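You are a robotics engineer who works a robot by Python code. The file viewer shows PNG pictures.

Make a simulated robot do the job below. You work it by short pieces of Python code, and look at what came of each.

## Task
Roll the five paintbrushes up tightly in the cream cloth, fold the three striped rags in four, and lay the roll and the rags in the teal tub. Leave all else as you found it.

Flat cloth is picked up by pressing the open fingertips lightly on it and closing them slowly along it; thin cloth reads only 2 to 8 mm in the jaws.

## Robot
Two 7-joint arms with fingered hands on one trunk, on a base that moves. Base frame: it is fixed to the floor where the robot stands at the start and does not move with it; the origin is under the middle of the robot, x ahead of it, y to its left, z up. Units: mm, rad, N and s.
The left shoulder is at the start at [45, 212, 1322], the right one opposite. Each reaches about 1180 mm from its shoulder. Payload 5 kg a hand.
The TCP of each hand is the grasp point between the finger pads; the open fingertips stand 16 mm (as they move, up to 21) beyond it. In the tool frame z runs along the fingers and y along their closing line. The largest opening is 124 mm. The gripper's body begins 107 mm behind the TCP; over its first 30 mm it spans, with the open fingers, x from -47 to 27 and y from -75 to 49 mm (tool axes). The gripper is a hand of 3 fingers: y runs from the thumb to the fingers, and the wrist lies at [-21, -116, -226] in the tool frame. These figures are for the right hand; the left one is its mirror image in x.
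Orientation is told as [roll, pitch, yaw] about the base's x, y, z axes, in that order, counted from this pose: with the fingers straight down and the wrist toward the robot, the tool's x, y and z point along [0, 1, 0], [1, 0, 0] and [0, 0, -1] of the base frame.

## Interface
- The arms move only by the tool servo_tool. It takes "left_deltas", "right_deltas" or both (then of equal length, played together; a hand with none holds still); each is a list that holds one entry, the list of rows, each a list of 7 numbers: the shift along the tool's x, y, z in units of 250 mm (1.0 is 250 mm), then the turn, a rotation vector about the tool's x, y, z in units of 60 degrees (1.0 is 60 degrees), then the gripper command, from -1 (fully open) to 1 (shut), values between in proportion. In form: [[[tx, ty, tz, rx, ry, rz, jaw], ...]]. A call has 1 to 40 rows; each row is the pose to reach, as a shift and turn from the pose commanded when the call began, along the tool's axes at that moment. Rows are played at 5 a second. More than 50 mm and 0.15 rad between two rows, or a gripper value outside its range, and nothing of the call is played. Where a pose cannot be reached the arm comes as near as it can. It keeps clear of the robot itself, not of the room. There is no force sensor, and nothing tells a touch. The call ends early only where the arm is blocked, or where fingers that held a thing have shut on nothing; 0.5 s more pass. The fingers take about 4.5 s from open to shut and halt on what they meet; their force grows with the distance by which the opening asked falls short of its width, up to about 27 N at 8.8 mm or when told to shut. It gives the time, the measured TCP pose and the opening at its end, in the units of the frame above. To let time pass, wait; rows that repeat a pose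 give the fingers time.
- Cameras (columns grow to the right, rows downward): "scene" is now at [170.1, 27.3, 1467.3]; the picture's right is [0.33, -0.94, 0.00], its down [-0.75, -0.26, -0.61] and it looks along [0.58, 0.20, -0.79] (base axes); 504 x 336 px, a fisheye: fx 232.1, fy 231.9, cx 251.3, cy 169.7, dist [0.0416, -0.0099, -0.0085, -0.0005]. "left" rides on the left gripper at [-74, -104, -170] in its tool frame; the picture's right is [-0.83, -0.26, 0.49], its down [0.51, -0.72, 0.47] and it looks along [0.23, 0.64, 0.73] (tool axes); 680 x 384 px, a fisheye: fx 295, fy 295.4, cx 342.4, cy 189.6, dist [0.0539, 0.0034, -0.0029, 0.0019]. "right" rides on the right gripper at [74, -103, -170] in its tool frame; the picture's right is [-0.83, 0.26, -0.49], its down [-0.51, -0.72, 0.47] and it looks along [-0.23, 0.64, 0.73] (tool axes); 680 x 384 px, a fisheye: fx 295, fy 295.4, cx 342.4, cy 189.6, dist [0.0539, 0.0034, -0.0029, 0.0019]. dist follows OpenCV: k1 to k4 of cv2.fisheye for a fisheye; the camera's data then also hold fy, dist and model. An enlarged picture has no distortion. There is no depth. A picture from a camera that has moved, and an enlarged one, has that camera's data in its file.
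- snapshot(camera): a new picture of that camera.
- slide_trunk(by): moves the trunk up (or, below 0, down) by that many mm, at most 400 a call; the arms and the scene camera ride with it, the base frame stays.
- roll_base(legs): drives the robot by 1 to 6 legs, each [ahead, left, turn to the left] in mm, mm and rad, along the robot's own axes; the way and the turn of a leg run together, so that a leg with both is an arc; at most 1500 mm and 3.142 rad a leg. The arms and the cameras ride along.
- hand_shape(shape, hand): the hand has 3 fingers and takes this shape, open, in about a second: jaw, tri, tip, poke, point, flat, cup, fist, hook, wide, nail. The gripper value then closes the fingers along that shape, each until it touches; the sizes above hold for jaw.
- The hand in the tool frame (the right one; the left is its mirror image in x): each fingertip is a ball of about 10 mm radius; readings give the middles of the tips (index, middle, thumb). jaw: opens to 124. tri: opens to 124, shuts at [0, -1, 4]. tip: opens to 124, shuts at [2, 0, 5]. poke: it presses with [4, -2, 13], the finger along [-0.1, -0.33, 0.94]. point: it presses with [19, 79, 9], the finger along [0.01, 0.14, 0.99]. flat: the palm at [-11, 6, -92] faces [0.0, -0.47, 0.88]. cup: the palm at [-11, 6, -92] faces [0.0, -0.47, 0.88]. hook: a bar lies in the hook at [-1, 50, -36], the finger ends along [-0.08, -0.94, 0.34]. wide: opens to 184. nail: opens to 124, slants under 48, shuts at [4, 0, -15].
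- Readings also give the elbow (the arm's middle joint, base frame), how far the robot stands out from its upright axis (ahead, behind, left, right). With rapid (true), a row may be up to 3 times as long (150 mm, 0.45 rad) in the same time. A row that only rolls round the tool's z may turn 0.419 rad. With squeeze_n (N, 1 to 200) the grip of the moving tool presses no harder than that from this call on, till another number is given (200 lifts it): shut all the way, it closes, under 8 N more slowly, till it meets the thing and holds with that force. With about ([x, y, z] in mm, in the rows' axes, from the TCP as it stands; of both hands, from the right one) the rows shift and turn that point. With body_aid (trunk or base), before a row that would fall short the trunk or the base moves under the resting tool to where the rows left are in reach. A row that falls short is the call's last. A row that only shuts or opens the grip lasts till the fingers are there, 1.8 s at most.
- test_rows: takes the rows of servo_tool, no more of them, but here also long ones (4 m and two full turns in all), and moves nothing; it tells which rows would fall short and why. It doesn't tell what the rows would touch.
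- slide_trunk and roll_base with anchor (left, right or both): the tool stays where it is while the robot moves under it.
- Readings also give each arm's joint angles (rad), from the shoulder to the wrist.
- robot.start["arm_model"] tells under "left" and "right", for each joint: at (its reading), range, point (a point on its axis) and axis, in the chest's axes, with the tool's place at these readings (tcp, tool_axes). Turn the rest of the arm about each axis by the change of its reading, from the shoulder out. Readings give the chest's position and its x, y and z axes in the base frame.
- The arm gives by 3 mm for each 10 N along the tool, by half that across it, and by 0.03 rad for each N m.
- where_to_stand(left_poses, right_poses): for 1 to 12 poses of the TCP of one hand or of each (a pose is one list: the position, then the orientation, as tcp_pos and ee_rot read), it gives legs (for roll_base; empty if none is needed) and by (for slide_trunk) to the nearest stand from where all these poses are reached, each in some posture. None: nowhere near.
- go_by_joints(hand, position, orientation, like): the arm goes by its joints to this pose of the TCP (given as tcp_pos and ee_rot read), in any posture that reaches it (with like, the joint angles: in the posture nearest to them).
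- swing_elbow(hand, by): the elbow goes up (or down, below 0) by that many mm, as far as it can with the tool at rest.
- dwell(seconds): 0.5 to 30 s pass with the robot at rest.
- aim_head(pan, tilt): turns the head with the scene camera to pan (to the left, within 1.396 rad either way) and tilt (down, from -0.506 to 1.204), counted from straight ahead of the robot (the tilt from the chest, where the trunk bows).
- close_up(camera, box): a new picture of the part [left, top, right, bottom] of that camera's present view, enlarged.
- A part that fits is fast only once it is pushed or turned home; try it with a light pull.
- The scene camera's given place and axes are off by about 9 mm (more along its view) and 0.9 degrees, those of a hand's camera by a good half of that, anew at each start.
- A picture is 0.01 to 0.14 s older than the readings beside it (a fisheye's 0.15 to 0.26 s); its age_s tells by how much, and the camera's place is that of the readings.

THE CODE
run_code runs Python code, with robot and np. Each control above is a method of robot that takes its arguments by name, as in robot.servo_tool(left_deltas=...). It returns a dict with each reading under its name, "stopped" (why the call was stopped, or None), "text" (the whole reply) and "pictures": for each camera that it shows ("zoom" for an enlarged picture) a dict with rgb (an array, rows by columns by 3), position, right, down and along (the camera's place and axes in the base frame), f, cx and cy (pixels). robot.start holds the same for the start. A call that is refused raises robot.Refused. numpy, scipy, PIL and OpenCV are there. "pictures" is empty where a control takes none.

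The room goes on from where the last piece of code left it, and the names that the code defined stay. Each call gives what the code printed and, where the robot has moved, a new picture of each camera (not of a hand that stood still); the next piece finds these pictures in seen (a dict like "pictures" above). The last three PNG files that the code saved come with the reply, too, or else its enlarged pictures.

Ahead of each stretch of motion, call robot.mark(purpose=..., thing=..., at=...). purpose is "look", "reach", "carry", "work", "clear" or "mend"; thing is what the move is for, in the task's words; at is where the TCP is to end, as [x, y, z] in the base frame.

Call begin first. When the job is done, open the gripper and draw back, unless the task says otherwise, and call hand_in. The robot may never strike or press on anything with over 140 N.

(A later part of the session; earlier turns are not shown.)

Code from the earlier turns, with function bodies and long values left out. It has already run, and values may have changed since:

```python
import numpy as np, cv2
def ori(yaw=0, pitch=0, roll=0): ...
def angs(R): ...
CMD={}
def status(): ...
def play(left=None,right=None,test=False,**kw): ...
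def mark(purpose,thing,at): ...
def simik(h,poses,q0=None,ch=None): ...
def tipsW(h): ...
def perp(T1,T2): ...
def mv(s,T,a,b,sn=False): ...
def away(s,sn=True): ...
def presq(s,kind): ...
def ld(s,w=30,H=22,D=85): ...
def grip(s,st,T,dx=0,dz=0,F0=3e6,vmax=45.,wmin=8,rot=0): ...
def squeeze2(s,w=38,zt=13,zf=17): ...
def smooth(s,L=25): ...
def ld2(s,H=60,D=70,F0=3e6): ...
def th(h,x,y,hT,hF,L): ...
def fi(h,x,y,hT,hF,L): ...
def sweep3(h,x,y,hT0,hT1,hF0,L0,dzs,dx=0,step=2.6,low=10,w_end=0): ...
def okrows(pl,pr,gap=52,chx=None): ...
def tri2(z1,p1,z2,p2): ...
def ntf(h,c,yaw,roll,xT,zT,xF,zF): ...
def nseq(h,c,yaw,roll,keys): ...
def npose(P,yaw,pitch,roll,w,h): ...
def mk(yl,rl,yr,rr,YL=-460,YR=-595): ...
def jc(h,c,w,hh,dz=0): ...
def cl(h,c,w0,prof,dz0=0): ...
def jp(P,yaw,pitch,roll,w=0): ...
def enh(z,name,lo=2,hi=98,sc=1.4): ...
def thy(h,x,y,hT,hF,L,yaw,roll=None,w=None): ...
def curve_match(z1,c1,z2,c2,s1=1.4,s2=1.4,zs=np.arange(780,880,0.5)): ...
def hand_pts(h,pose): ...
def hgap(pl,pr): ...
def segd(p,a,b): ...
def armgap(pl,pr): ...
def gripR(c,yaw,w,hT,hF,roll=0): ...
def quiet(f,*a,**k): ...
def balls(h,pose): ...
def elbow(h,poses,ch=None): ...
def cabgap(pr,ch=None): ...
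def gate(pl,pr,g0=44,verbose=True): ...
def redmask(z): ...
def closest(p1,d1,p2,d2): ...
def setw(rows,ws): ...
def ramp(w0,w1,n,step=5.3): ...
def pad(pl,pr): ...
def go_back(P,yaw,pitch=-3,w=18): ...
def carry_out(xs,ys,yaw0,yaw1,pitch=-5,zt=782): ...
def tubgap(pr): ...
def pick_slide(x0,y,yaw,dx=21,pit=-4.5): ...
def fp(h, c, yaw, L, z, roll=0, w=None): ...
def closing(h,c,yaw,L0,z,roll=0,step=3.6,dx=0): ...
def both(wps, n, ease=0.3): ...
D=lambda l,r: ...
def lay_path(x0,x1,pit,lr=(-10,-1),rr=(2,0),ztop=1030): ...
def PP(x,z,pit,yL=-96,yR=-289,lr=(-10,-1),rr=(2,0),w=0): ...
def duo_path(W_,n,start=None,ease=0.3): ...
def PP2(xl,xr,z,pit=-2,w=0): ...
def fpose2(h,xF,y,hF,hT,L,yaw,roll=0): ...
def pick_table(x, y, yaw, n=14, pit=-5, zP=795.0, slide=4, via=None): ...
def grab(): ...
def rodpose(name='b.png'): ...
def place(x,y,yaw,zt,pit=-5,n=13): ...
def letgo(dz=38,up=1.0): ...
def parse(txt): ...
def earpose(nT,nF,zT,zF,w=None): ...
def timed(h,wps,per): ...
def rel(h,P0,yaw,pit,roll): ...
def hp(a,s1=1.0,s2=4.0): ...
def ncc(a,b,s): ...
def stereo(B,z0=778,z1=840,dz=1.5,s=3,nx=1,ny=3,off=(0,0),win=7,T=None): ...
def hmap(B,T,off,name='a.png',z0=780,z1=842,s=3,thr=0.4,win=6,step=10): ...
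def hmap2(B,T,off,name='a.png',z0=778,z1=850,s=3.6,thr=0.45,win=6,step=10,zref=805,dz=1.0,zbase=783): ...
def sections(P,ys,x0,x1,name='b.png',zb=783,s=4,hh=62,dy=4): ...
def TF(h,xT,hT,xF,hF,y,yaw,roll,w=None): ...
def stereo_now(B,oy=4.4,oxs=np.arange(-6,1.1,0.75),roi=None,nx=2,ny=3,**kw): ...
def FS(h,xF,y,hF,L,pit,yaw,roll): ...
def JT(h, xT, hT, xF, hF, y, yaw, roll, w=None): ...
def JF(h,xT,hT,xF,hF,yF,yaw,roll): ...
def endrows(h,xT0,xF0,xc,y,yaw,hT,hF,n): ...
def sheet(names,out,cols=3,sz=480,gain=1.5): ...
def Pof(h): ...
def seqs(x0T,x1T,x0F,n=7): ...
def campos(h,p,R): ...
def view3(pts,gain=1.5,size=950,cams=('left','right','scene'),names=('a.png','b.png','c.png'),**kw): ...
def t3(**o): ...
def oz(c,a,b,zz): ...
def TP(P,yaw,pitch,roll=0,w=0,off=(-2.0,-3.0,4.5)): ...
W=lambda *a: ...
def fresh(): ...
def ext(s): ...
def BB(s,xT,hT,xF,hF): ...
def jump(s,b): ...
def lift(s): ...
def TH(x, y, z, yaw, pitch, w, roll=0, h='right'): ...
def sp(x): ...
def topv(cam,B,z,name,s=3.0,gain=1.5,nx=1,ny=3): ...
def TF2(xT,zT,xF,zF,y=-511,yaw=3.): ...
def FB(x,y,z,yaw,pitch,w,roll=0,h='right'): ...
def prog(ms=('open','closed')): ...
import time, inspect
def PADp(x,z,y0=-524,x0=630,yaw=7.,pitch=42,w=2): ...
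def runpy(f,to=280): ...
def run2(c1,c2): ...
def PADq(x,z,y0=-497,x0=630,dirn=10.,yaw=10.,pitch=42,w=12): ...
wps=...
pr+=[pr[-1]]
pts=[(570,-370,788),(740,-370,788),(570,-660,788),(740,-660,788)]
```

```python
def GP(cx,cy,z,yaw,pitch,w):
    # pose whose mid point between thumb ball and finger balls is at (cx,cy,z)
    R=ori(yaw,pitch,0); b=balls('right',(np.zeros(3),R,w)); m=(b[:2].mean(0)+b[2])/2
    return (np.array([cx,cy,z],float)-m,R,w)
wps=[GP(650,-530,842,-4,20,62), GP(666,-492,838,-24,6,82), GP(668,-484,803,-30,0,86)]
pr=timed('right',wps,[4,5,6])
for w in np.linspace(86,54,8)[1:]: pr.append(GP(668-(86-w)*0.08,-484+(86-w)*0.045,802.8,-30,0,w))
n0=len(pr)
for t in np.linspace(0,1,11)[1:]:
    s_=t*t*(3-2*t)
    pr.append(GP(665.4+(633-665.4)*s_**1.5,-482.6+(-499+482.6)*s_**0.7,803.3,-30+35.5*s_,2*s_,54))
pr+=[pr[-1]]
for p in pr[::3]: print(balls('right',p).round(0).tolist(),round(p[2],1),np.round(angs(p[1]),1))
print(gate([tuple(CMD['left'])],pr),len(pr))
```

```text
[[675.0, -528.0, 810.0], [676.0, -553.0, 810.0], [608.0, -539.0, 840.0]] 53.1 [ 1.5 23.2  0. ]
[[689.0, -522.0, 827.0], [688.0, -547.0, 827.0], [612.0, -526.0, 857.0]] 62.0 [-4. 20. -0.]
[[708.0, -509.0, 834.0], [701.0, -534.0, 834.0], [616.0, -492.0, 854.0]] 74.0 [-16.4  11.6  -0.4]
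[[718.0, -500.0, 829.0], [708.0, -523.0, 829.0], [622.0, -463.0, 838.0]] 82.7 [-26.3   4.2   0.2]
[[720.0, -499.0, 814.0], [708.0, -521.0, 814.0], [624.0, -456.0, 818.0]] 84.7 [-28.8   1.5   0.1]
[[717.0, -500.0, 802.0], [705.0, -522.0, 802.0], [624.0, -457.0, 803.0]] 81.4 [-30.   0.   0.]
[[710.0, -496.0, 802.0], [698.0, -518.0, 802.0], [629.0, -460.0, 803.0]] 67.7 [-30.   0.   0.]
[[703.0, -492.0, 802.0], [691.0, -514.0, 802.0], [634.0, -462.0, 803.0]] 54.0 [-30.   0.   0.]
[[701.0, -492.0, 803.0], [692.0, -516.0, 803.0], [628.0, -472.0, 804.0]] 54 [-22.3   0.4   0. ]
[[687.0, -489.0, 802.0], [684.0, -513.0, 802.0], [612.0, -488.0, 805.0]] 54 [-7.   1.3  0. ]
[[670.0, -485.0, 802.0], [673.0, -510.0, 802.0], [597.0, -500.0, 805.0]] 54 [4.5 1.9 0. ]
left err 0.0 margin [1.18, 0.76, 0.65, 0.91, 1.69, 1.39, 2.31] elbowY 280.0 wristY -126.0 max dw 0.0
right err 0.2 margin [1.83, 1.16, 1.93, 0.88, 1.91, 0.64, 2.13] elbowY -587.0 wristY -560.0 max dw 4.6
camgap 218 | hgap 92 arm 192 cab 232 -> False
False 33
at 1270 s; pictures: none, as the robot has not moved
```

```python
ya=-24
wps=[GP(650,-530,842,-3,20,62), GP(666,-492,838,-19,6,82), GP(668,-484,803,ya,0,88)]
pr=timed('right',wps,[4,5,6])
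for w in np.linspace(88,54,8)[1:]: pr.append(GP(668-(88-w)*0.08,-484+(88-w)*0.04,802.8,ya,0,w))
for t in np.linspace(0,1,11)[1:]:
    s_=t*t*(3-2*t)
    pr.append(GP(665.3+(633-665.3)*s_**1.5,-482.6+(-499+482.6)*s_**0.7,803.3,ya+(7.5-ya)*s_,2*s_,54))
pr+=[pr[-1]]
if gate([tuple(CMD['left'])],pr):
    mark('mend','cream cloth roll: turn it back square in the tub',pr[-1][0])
    r=play(None,pr); status(); print(tipsW('right').round(1))
    time.sleep(1.5)
    view3(pts,gain=1.4); topv('left',(550,780,-675,-350),797,'b.png',s=2.8)
```

```text
left err 0.0 margin [1.18, 0.76, 0.65, 0.91, 1.69, 1.39, 2.31] elbowY 280.0 wristY -126.0 max dw 0.0
right err 0.2 margin [1.83, 1.17, 1.94, 0.88, 1.9, 0.64, 2.25] elbowY -585.0 wristY -560.0 max dw 4.9
camgap 220 | hgap 105 arm 204 cab 231 -> False
at 1270 s; pictures: none, as the robot has not moved
```

```python
ya=-28
wps=[GP(650,-530,842,-4,20,62), GP(666,-492,838,-22,6,82), GP(668,-484,803,ya,0,87)]
pr=timed('right',wps,[4,5,6])
for w in np.linspace(87,54,8)[1:]: pr.append(GP(668-(87-w)*0.08,-484+(87-w)*0.04,802.8,ya,0,w))
for t in np.linspace(0,1,11)[1:]:
    s_=t*t*(3-2*t)
    pr.append(GP(665.3+(633-665.3)*s_**1.5,-482.6+(-499+482.6)*s_**0.7,803.3,ya+(7-ya)*s_,2*s_,54))
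pr+=[pr[-1]]
gate([tuple(CMD['left'])],pr)
mark('mend','cream cloth roll: turn it back square in the tub',pr[-1][0])
r=play(None,pr); status(); print(tipsW('right').round(1))
time.sleep(1.5)
view3(pts,gain=1.4); topv('left',(550,780,-675,-350),797,'b.png',s=2.8)
```

```text
left err 0.0 margin [1.18, 0.76, 0.65, 0.91, 1.69, 1.39, 2.31] elbowY 280.0 wristY -126.0 max dw 0.0
right err 0.2 margin [1.83, 1.16, 1.93, 0.88, 1.9, 0.64, 2.17] elbowY -587.0 wristY -559.0 max dw 4.7
camgap 219 | hgap 96 arm 196 cab 231 -> False
left W [ 669.8 -244.5  936.8] ypr [-56.7   0.2  -4.8] w 39.8 | cmd-meas [ 0.2 -0.5 -1.8] [-0.3  0.  -0.3] elbow [ 551.  280. 1314.] q [1.78, 0.35, -1.91, 1.61, 1.17, -0.63, 0.7]
right W [ 633.1 -496.7  807.8] ypr [6.9 1.9 0.1] w 53.9 | cmd-meas [ 0.  -0.5  0.9] [-0.1  0.1  0.1] elbow [  92. -588. 1090.] q [0.71, 0.95, -0.64, 1.58, 0.96, -0.88, 0.1]
t 1278.9 stopped None trunk [-528.0, 35.0]
[[ 668.7 -484.1  801.5]
 [ 671.  -507.3  801.7]
 [ 596.7 -501.   805.6]]
at 1279 s; pictures: scene, right, a.png, c.png, b.png
```

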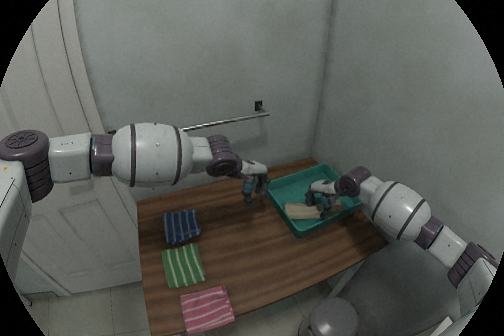

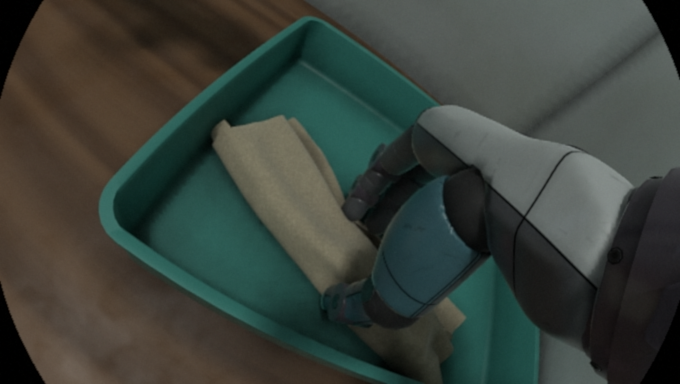

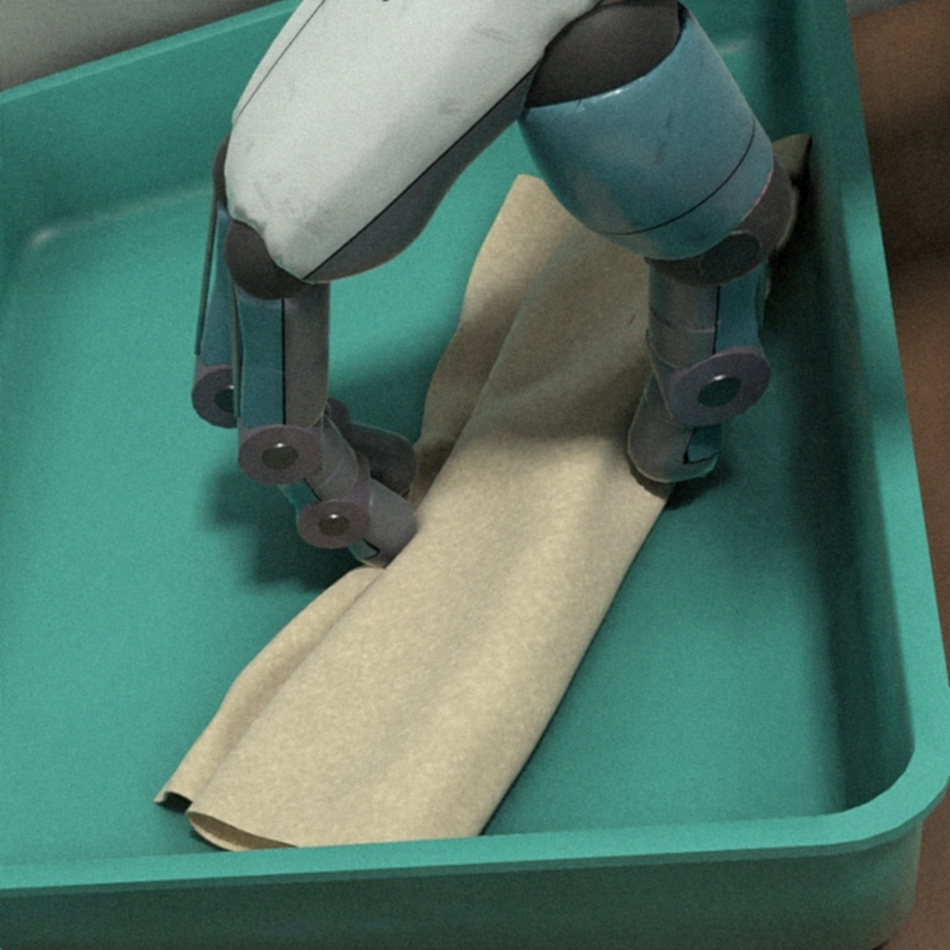

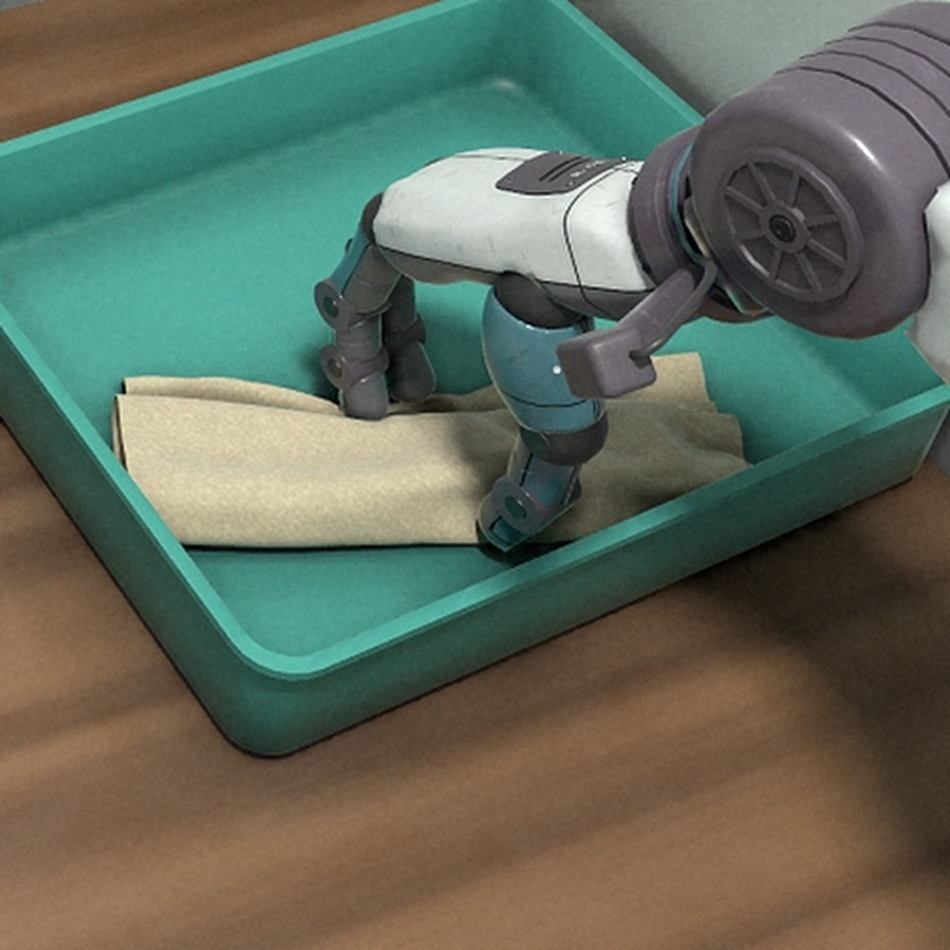

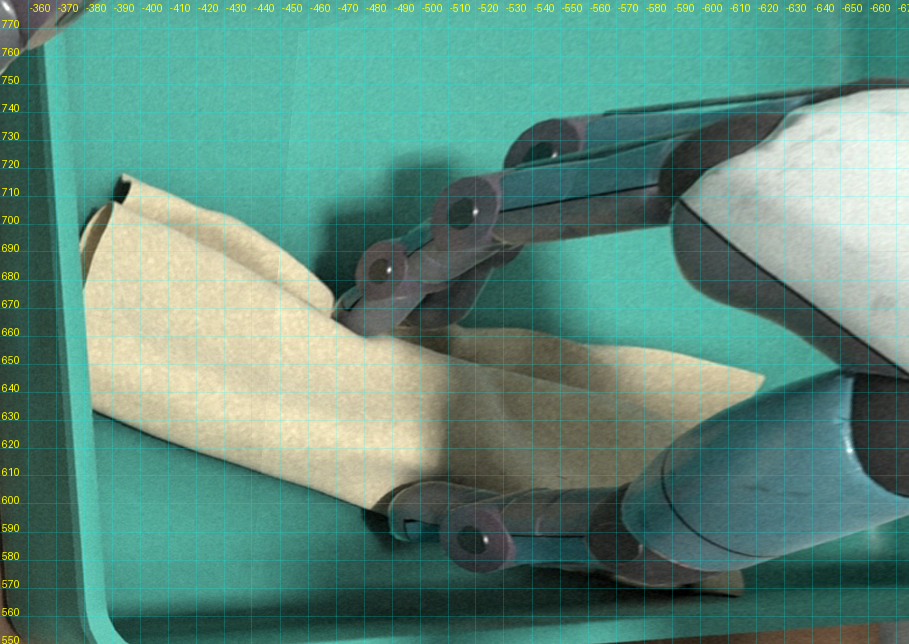

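```python
pr=[]
for t in np.linspace(0,1,9)[1:]:
    pr.append(GP(633+1*t,-499-14*t**0.6,803.0,7+21*t,2,54-3*min(1,3*t)))
pr+=[pr[-1]]
print(balls('right',pr[-1]).round())
if gate([tuple(CMD['left'])],pr) or True:
    o=simik('right',pr); print([np.round(x[1][3]).tolist() for x in o[::2]])
```

```text
[[ 660. -487.  801.]
 [ 673. -509.  801.]
 [ 602. -528.  805.]]
left err 0.0 margin [1.18, 0.76, 0.66, 0.91, 1.69, 1.39, 2.31] elbowY 280.0 wristY -126.0 max dw 0.0
right err 0.0 margin [1.88, 1.35, 1.89, 0.95, 1.53, 1.1, 2.49] elbowY -591.0 wristY -581.0 max dw 1.1
camgap 288 | hgap 181 arm 287 cab 268 -> False
[[94.0, -589.0, 1094.0], [97.0, -591.0, 1098.0], [102.0, -591.0, 1101.0], [107.0, -591.0, 1102.0], [110.0, -590.0, 1102.0]]
at 1279 s; pictures: none, as the robot has not moved
```

```python
mark('mend','cream cloth roll: turn it back square in the tub',pr[-1][0])
r=play(None,pr); status(); print(tipsW('right').round(1))
time.sleep(1.5)
view3(pts,gain=1.4); topv('left',(550,780,-675,-350),797,'b.png',s=2.8)
```

```text
left W [ 669.8 -244.2  936.6] ypr [-56.7   0.2  -4.8] w 39.8 | cmd-meas [ 0.2 -0.8 -1.6] [-0.3  0.  -0.3] elbow [ 551.  279. 1314.] q [1.78, 0.35, -1.91, 1.61, 1.17, -0.63, 0.7]
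right W [ 633.9 -510.8  809.2] ypr [27.9  1.7 -0.1] w 44.5 | cmd-meas [-0.4 -0.5 -0.9] [-0.1  0.4  0.1] elbow [ 108. -590. 1101.] q [0.78, 0.95, -0.67, 1.45, 1.33, -0.91, -0.5]
t 1281.0 stopped None trunk [-528.0, 35.0]
[[ 659.1 -487.6  802.6]
 [ 669.3 -508.8  804.2]
 [ 604.  -525.3  805.6]]
at 1281 s; pictures: scene, right, a.png, c.png, b.png
```

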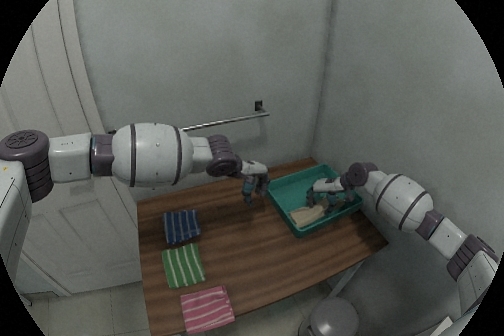

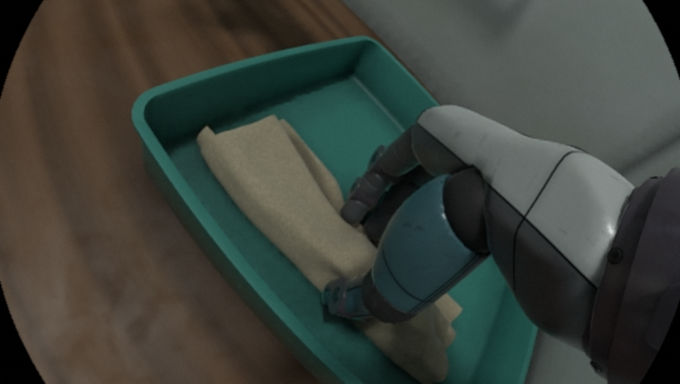

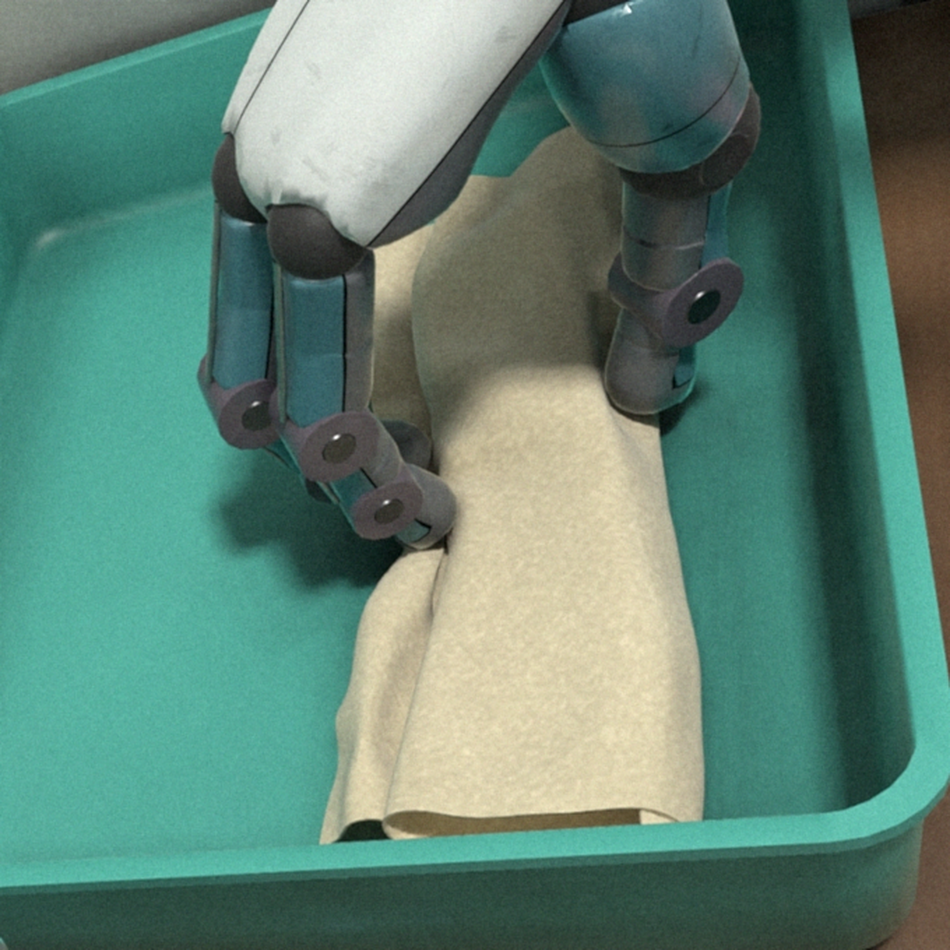

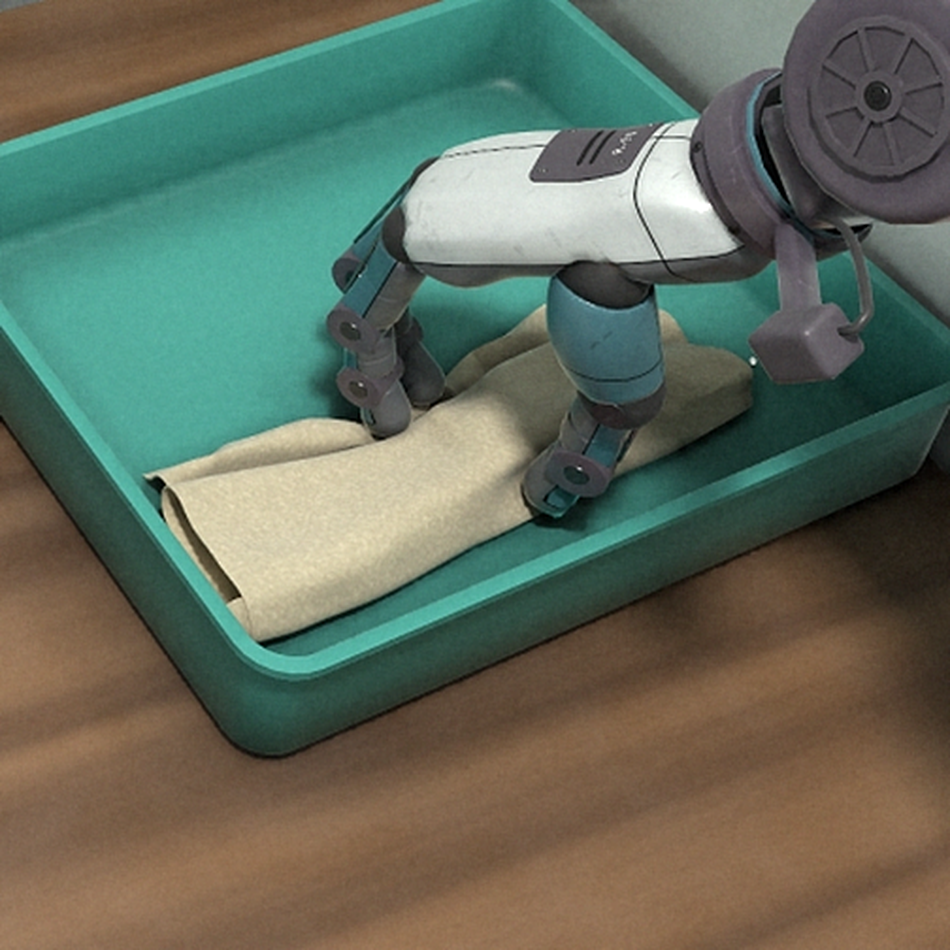

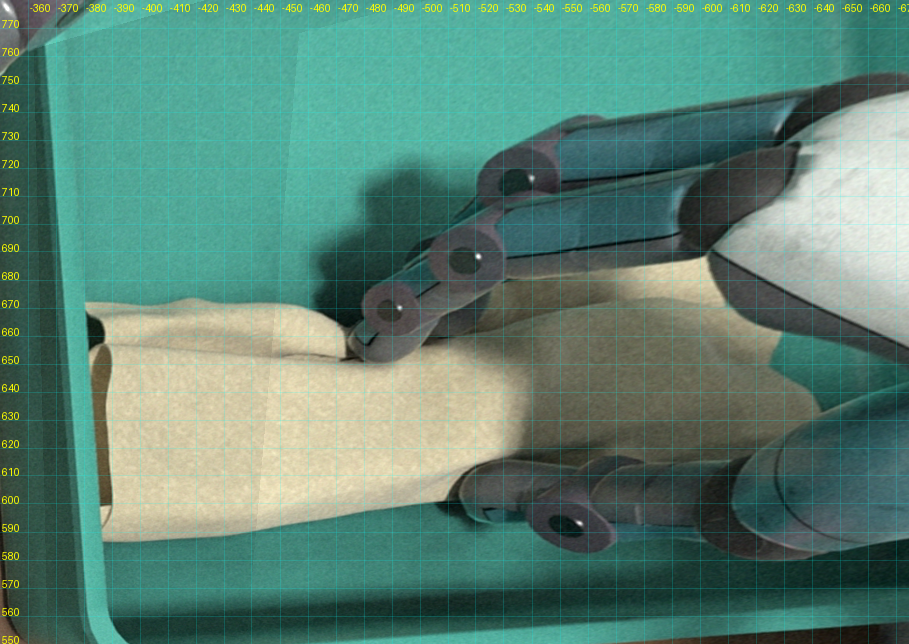

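```python
view3([(590,-370,788),(685,-370,788),(590,-480,788),(685,-480,800)],gain=1.5,cams=('left','scene'),names=('a.png','b.png'))
view3([(590,-520,788),(705,-520,788),(590,-660,788),(705,-660,800)],gain=1.8,cams=('right',),names=('c.png',))
```

```text
at 1281 s; pictures: a.png, b.png, c.png
```

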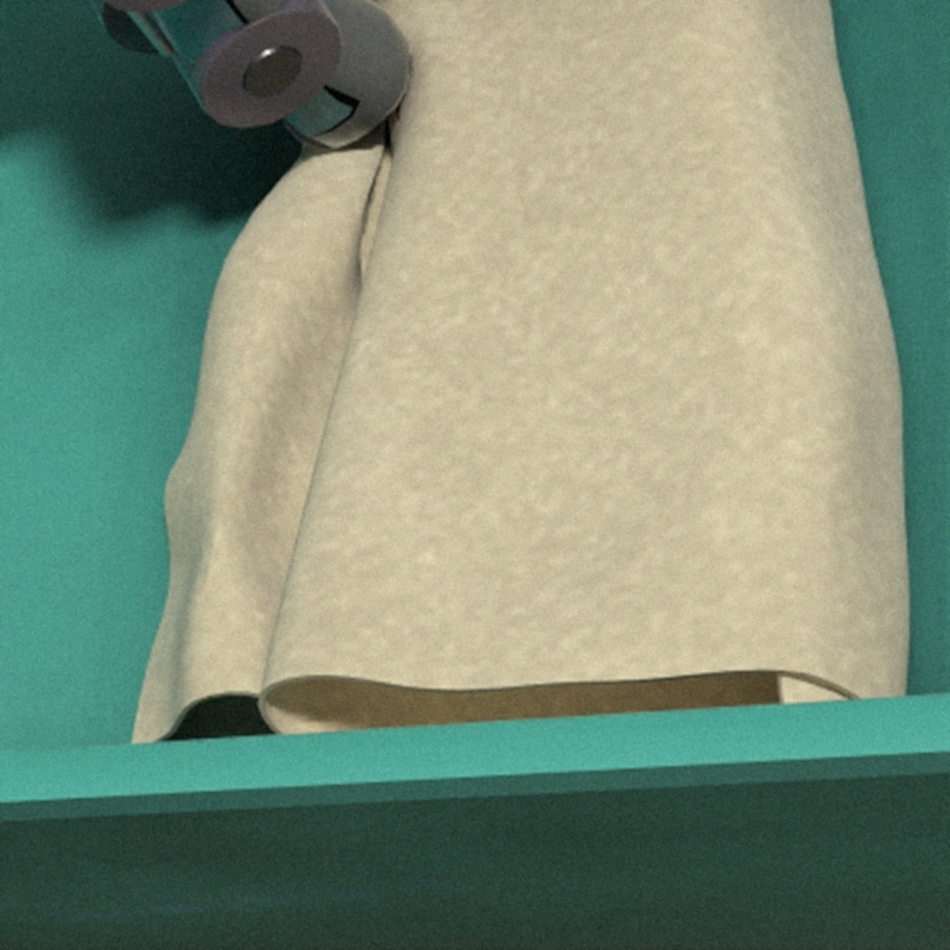

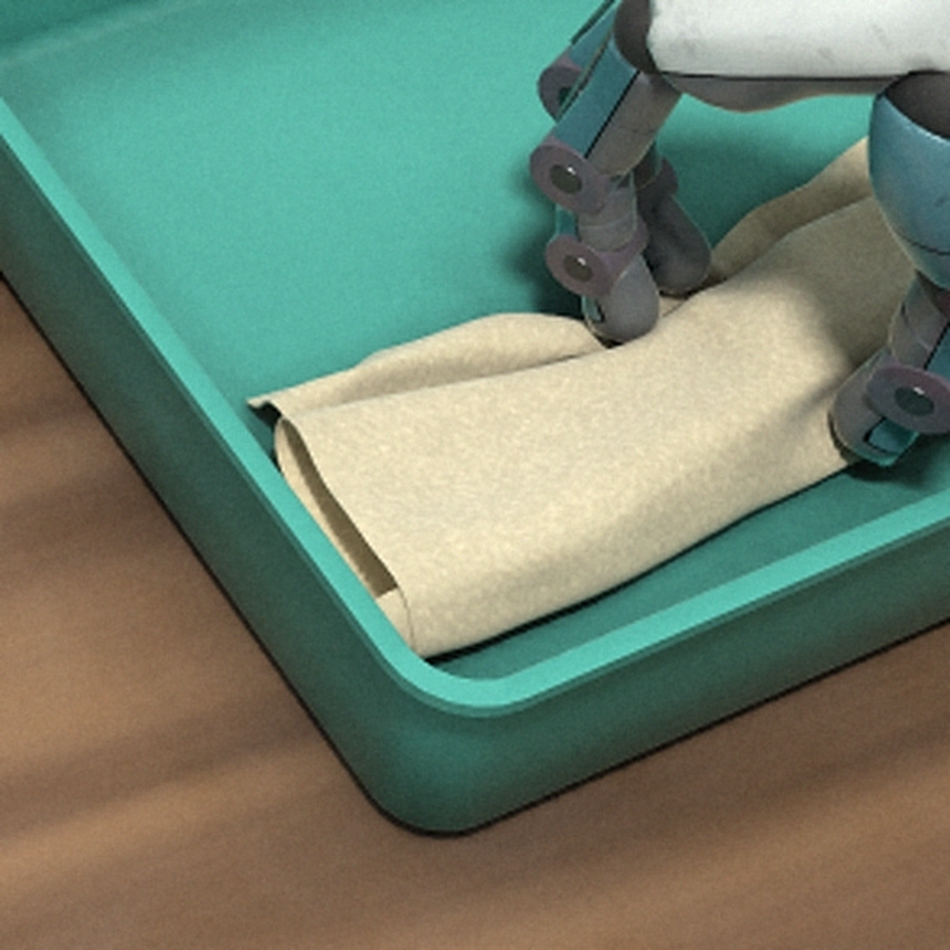

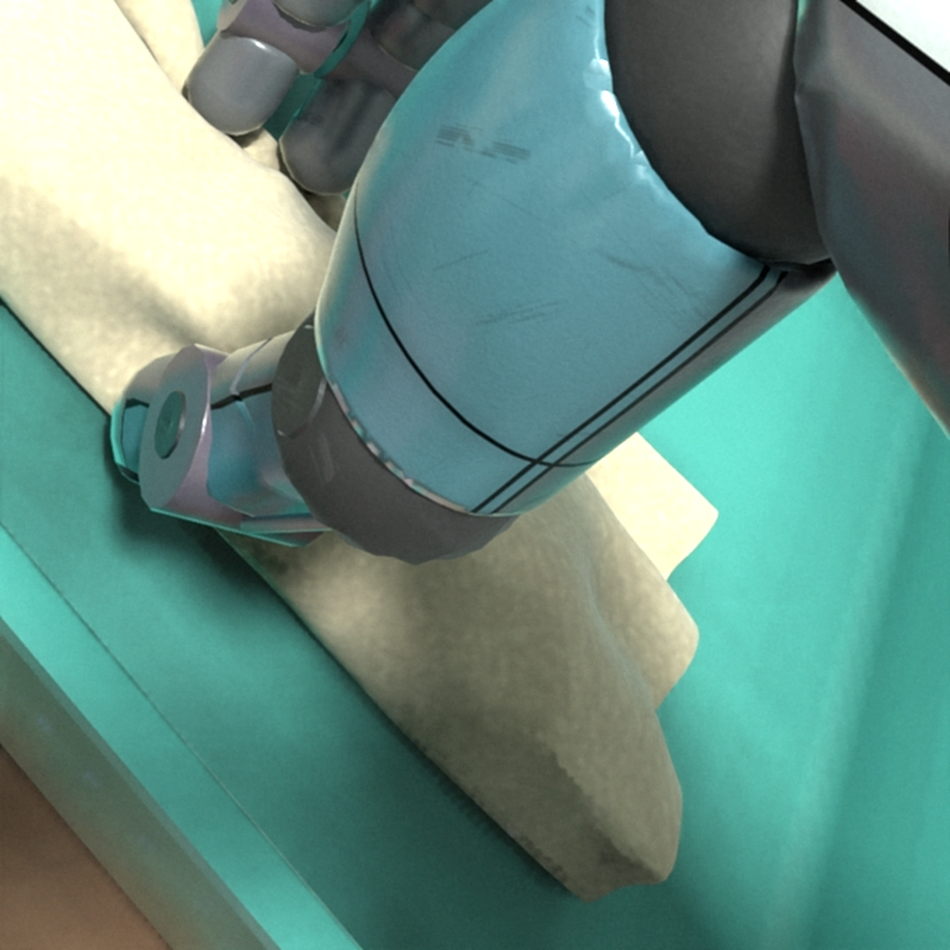

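```python
wps=[TF2(601,806,664,797.6,y=-511,yaw=22), TF2(598,810,680,797.4,y=-507,yaw=14), TF2(598,815,694,797.6,y=-503,yaw=9), TF2(606,842,696,820,y=-500,yaw=7), FB(668,-494,846,6,30,40)]
pr=timed('right',wps,[3,4,4,4,6])
for p in pr[::2]: print(balls('right',p).round(0).tolist(),round(p[2],1),np.round(angs(p[1]),1))
print(gate([tuple(CMD['left'])],pr))
```

```text
[[660.0, -488.0, 800.0], [672.0, -510.0, 800.0], [601.0, -527.0, 805.0]] 50.2 [26.   3.8  0.1]
[[660.0, -490.0, 797.0], [670.0, -513.0, 797.0], [600.0, -524.0, 807.0]] 48.5 [22.  7.  0.]
[[668.0, -489.0, 797.0], [676.0, -513.0, 797.0], [598.0, -521.0, 809.0]] 57.0 [17.8  8.3 -0. ]
[[678.0, -488.0, 797.0], [684.0, -512.0, 797.0], [597.0, -517.0, 811.0]] 65.4 [14.   8.5 -0. ]
[[685.0, -487.0, 796.0], [691.0, -512.0, 796.0], [597.0, -514.0, 811.0]] 72.1 [11.1  9.2  0. ]
[[692.0, -487.0, 798.0], [697.0, -511.0, 797.0], [597.0, -511.0, 816.0]] 78.7 [ 9.  10.1  0. ]
[[694.0, -486.0, 808.0], [698.0, -511.0, 807.0], [602.0, -508.0, 827.0]] 76.0 [ 7.7 11.3 -0. ]
[[695.0, -486.0, 820.0], [698.0, -510.0, 820.0], [605.0, -506.0, 843.0]] 73.3 [ 7.  13.6  0. ]
[[687.0, -485.0, 830.0], [691.0, -509.0, 830.0], [610.0, -503.0, 857.0]] 62.2 [ 6.6 18.2  0. ]
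[[677.0, -483.0, 838.0], [680.0, -508.0, 838.0], [614.0, -499.0, 868.0]] 51.1 [ 6.3 24.1  0. ]
[[666.0, -482.0, 846.0], [670.0, -506.0, 846.0], [616.0, -496.0, 877.0]] 40.0 [ 6. 30. -0.]
left err 0.0 margin [1.18, 0.76, 0.66, 0.91, 1.69, 1.39, 2.31] elbowY 280.0 wristY -126.0 max dw 0.0
right err 0.2 margin [1.89, 1.2, 1.75, 1.04, 1.58, 0.52, 2.56] elbowY -589.0 wristY -575.0 max dw 5.6
camgap 244 | hgap 142 arm 238 cab 285 -> False
False
at 1281 s; pictures: none, as the robot has not moved
```

```python
pr=timed('right',wps,[3,4,4,4,7])
mark('work','cream cloth: smooth the last edge',pr[-1][0])
r=play(None,pr); status()
time.sleep(1.0)
view3(pts,gain=1.4); topv('left',(550,780,-675,-350),797,'b.png',s=2.8)
```

```text
left W [ 670.2 -244.4  936.6] ypr [-56.7   0.2  -4.8] w 39.8 | cmd-meas [-0.2 -0.6 -1.6] [-0.3  0.  -0.3] elbow [ 551.  280. 1314.] q [1.79, 0.35, -1.91, 1.61, 1.17, -0.63, 0.7]
right W [ 644.5 -492.2  866.1] ypr [ 6.4 30.1  0.4] w 40.0 | cmd-meas [-0.1 -0.8 -0.1] [-0.3 -0.1 -0.2] elbow [ 218. -556. 1122.] q [1.08, 0.8, -0.81, 1.34, 1.05, -1.48, 0.06]
t 1286.2 stopped None trunk [-528.0, 35.0]
at 1286 s; pictures: scene, right, a.png, c.png, b.png
```

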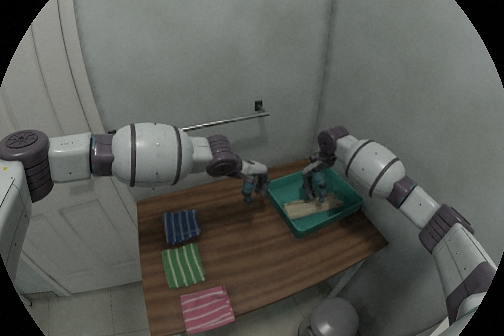

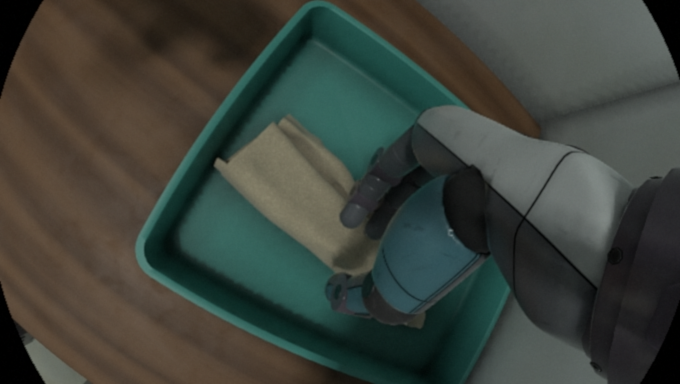

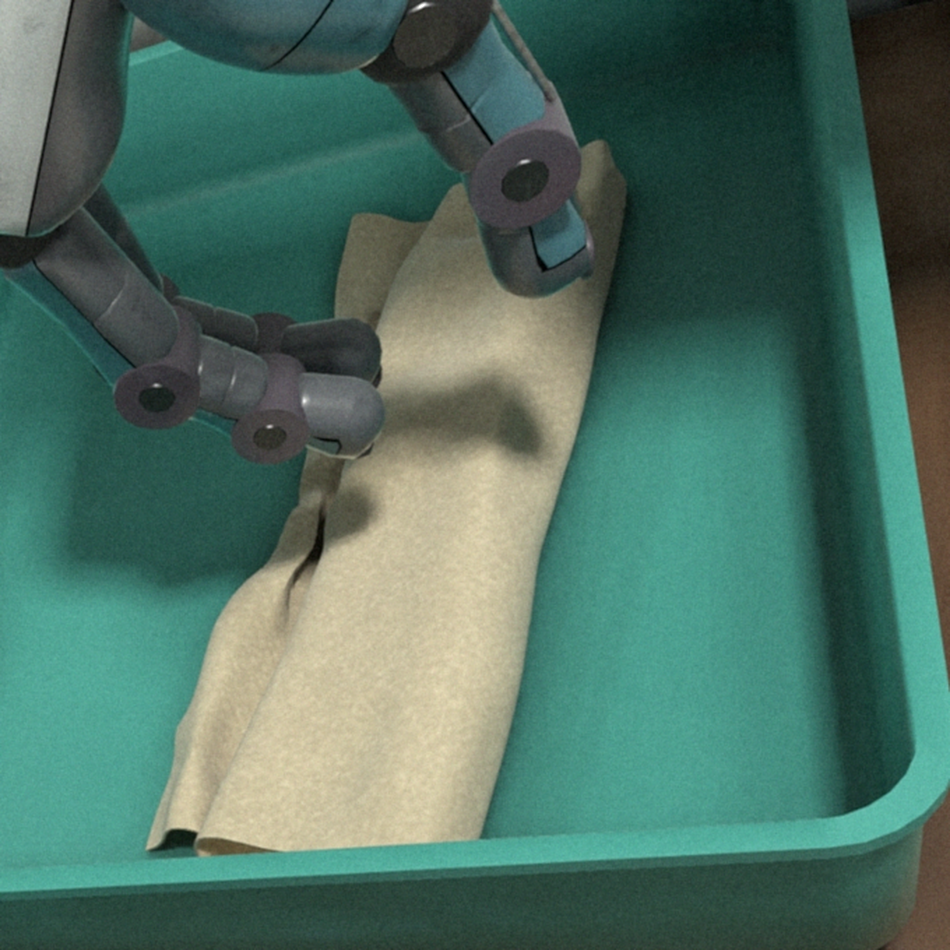

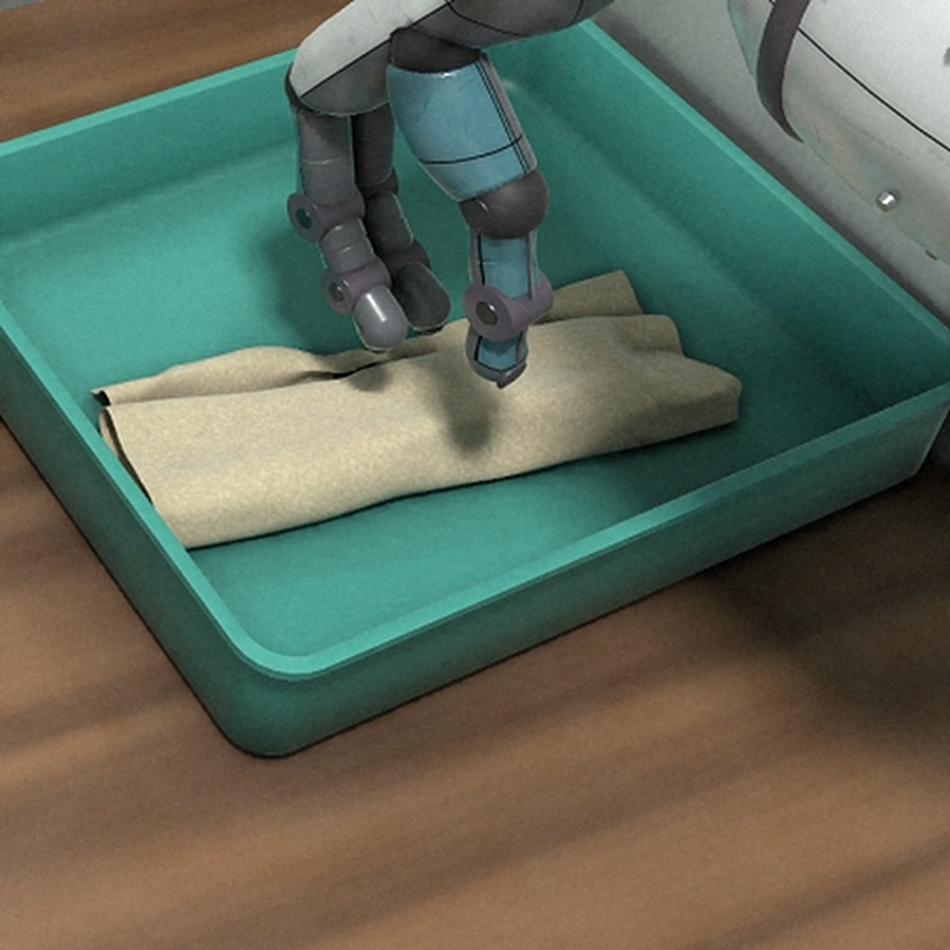

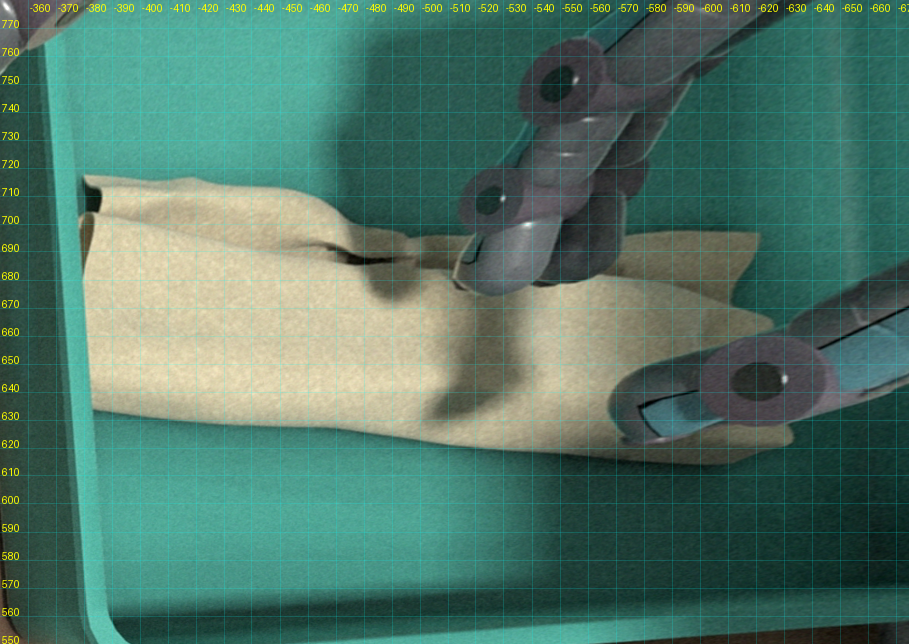

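```python
def PADr(x,z,y0=-488,x0=635,dirn=-4.,yaw=-2.,pitch=42,w=12): return FB(x,y0+(x-x0)*np.tan(np.radians(dirn)),z,yaw,pitch,w)
wps=[PADr(640,832,yaw=0,pitch=39,w=16), PADr(636,813.5)]
pr=timed('right',wps,[5,4])
for x in np.linspace(636,708,11)[1:]: pr.append(PADr(x,812.8))
pr+=[pr[-1]]
if gate([tuple(CMD['left'])],pr):
    mark('work','cream cloth: roll the paintbrushes up',pr[-1][0])
    r=play(None,pr); status(); print(tipsW('right').round(1), balls('right',CMD['right']).round(1))
    time.sleep(1.5)
    pts=[(620,-370,788),(790,-370,788),(620,-660,788),(790,-660,788)]
    view3(pts,gain=1.4); topv('left',(585,815,-675,-350),797,'b.png',s=2.8)
```

```text
left err 0.0 margin [1.18, 0.76, 0.65, 0.91, 1.69, 1.39, 2.31] elbowY 280.0 wristY -126.0 max dw 0.0
right err 0.2 margin [1.72, 0.95, 1.66, 0.81, 1.82, 0.39, 2.85] elbowY -554.0 wristY -513.0 max dw 4.8
camgap 244 | hgap 114 arm 218 cab 368 -> True
left W [ 669.2 -244.4  937.1] ypr [-56.7   0.2  -4.7] w 39.8 | cmd-meas [ 0.8 -0.6 -2.1] [-0.4  0.1 -0.3] elbow [ 551.  280. 1314.] q [1.79, 0.35, -1.91, 1.61, 1.17, -0.63, 0.7]
right W [ 699.2 -488.7  828.6] ypr [-2.1 41.8  0.1] w 13.9 | cmd-meas [ 0.1 -0.6 -1.3] [-0.1  0.2  0.2] elbow [ 325. -473. 1130.] q [1.24, 0.54, -0.88, 0.84, 0.98, -1.57, 0.01]
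t 1290.7 stopped None trunk [-528.0, 35.0]
[[ 707.  -481.1  814.5]
 [ 707.3 -505.2  814.7]
 [ 684.2 -488.2  838.2]] [[ 708.3 -480.6  813. ]
 [ 707.7 -505.6  812.6]
 [ 684.5 -488.8  835.5]]
at 1291 s; pictures: scene, right, a.png, c.png, b.png
```

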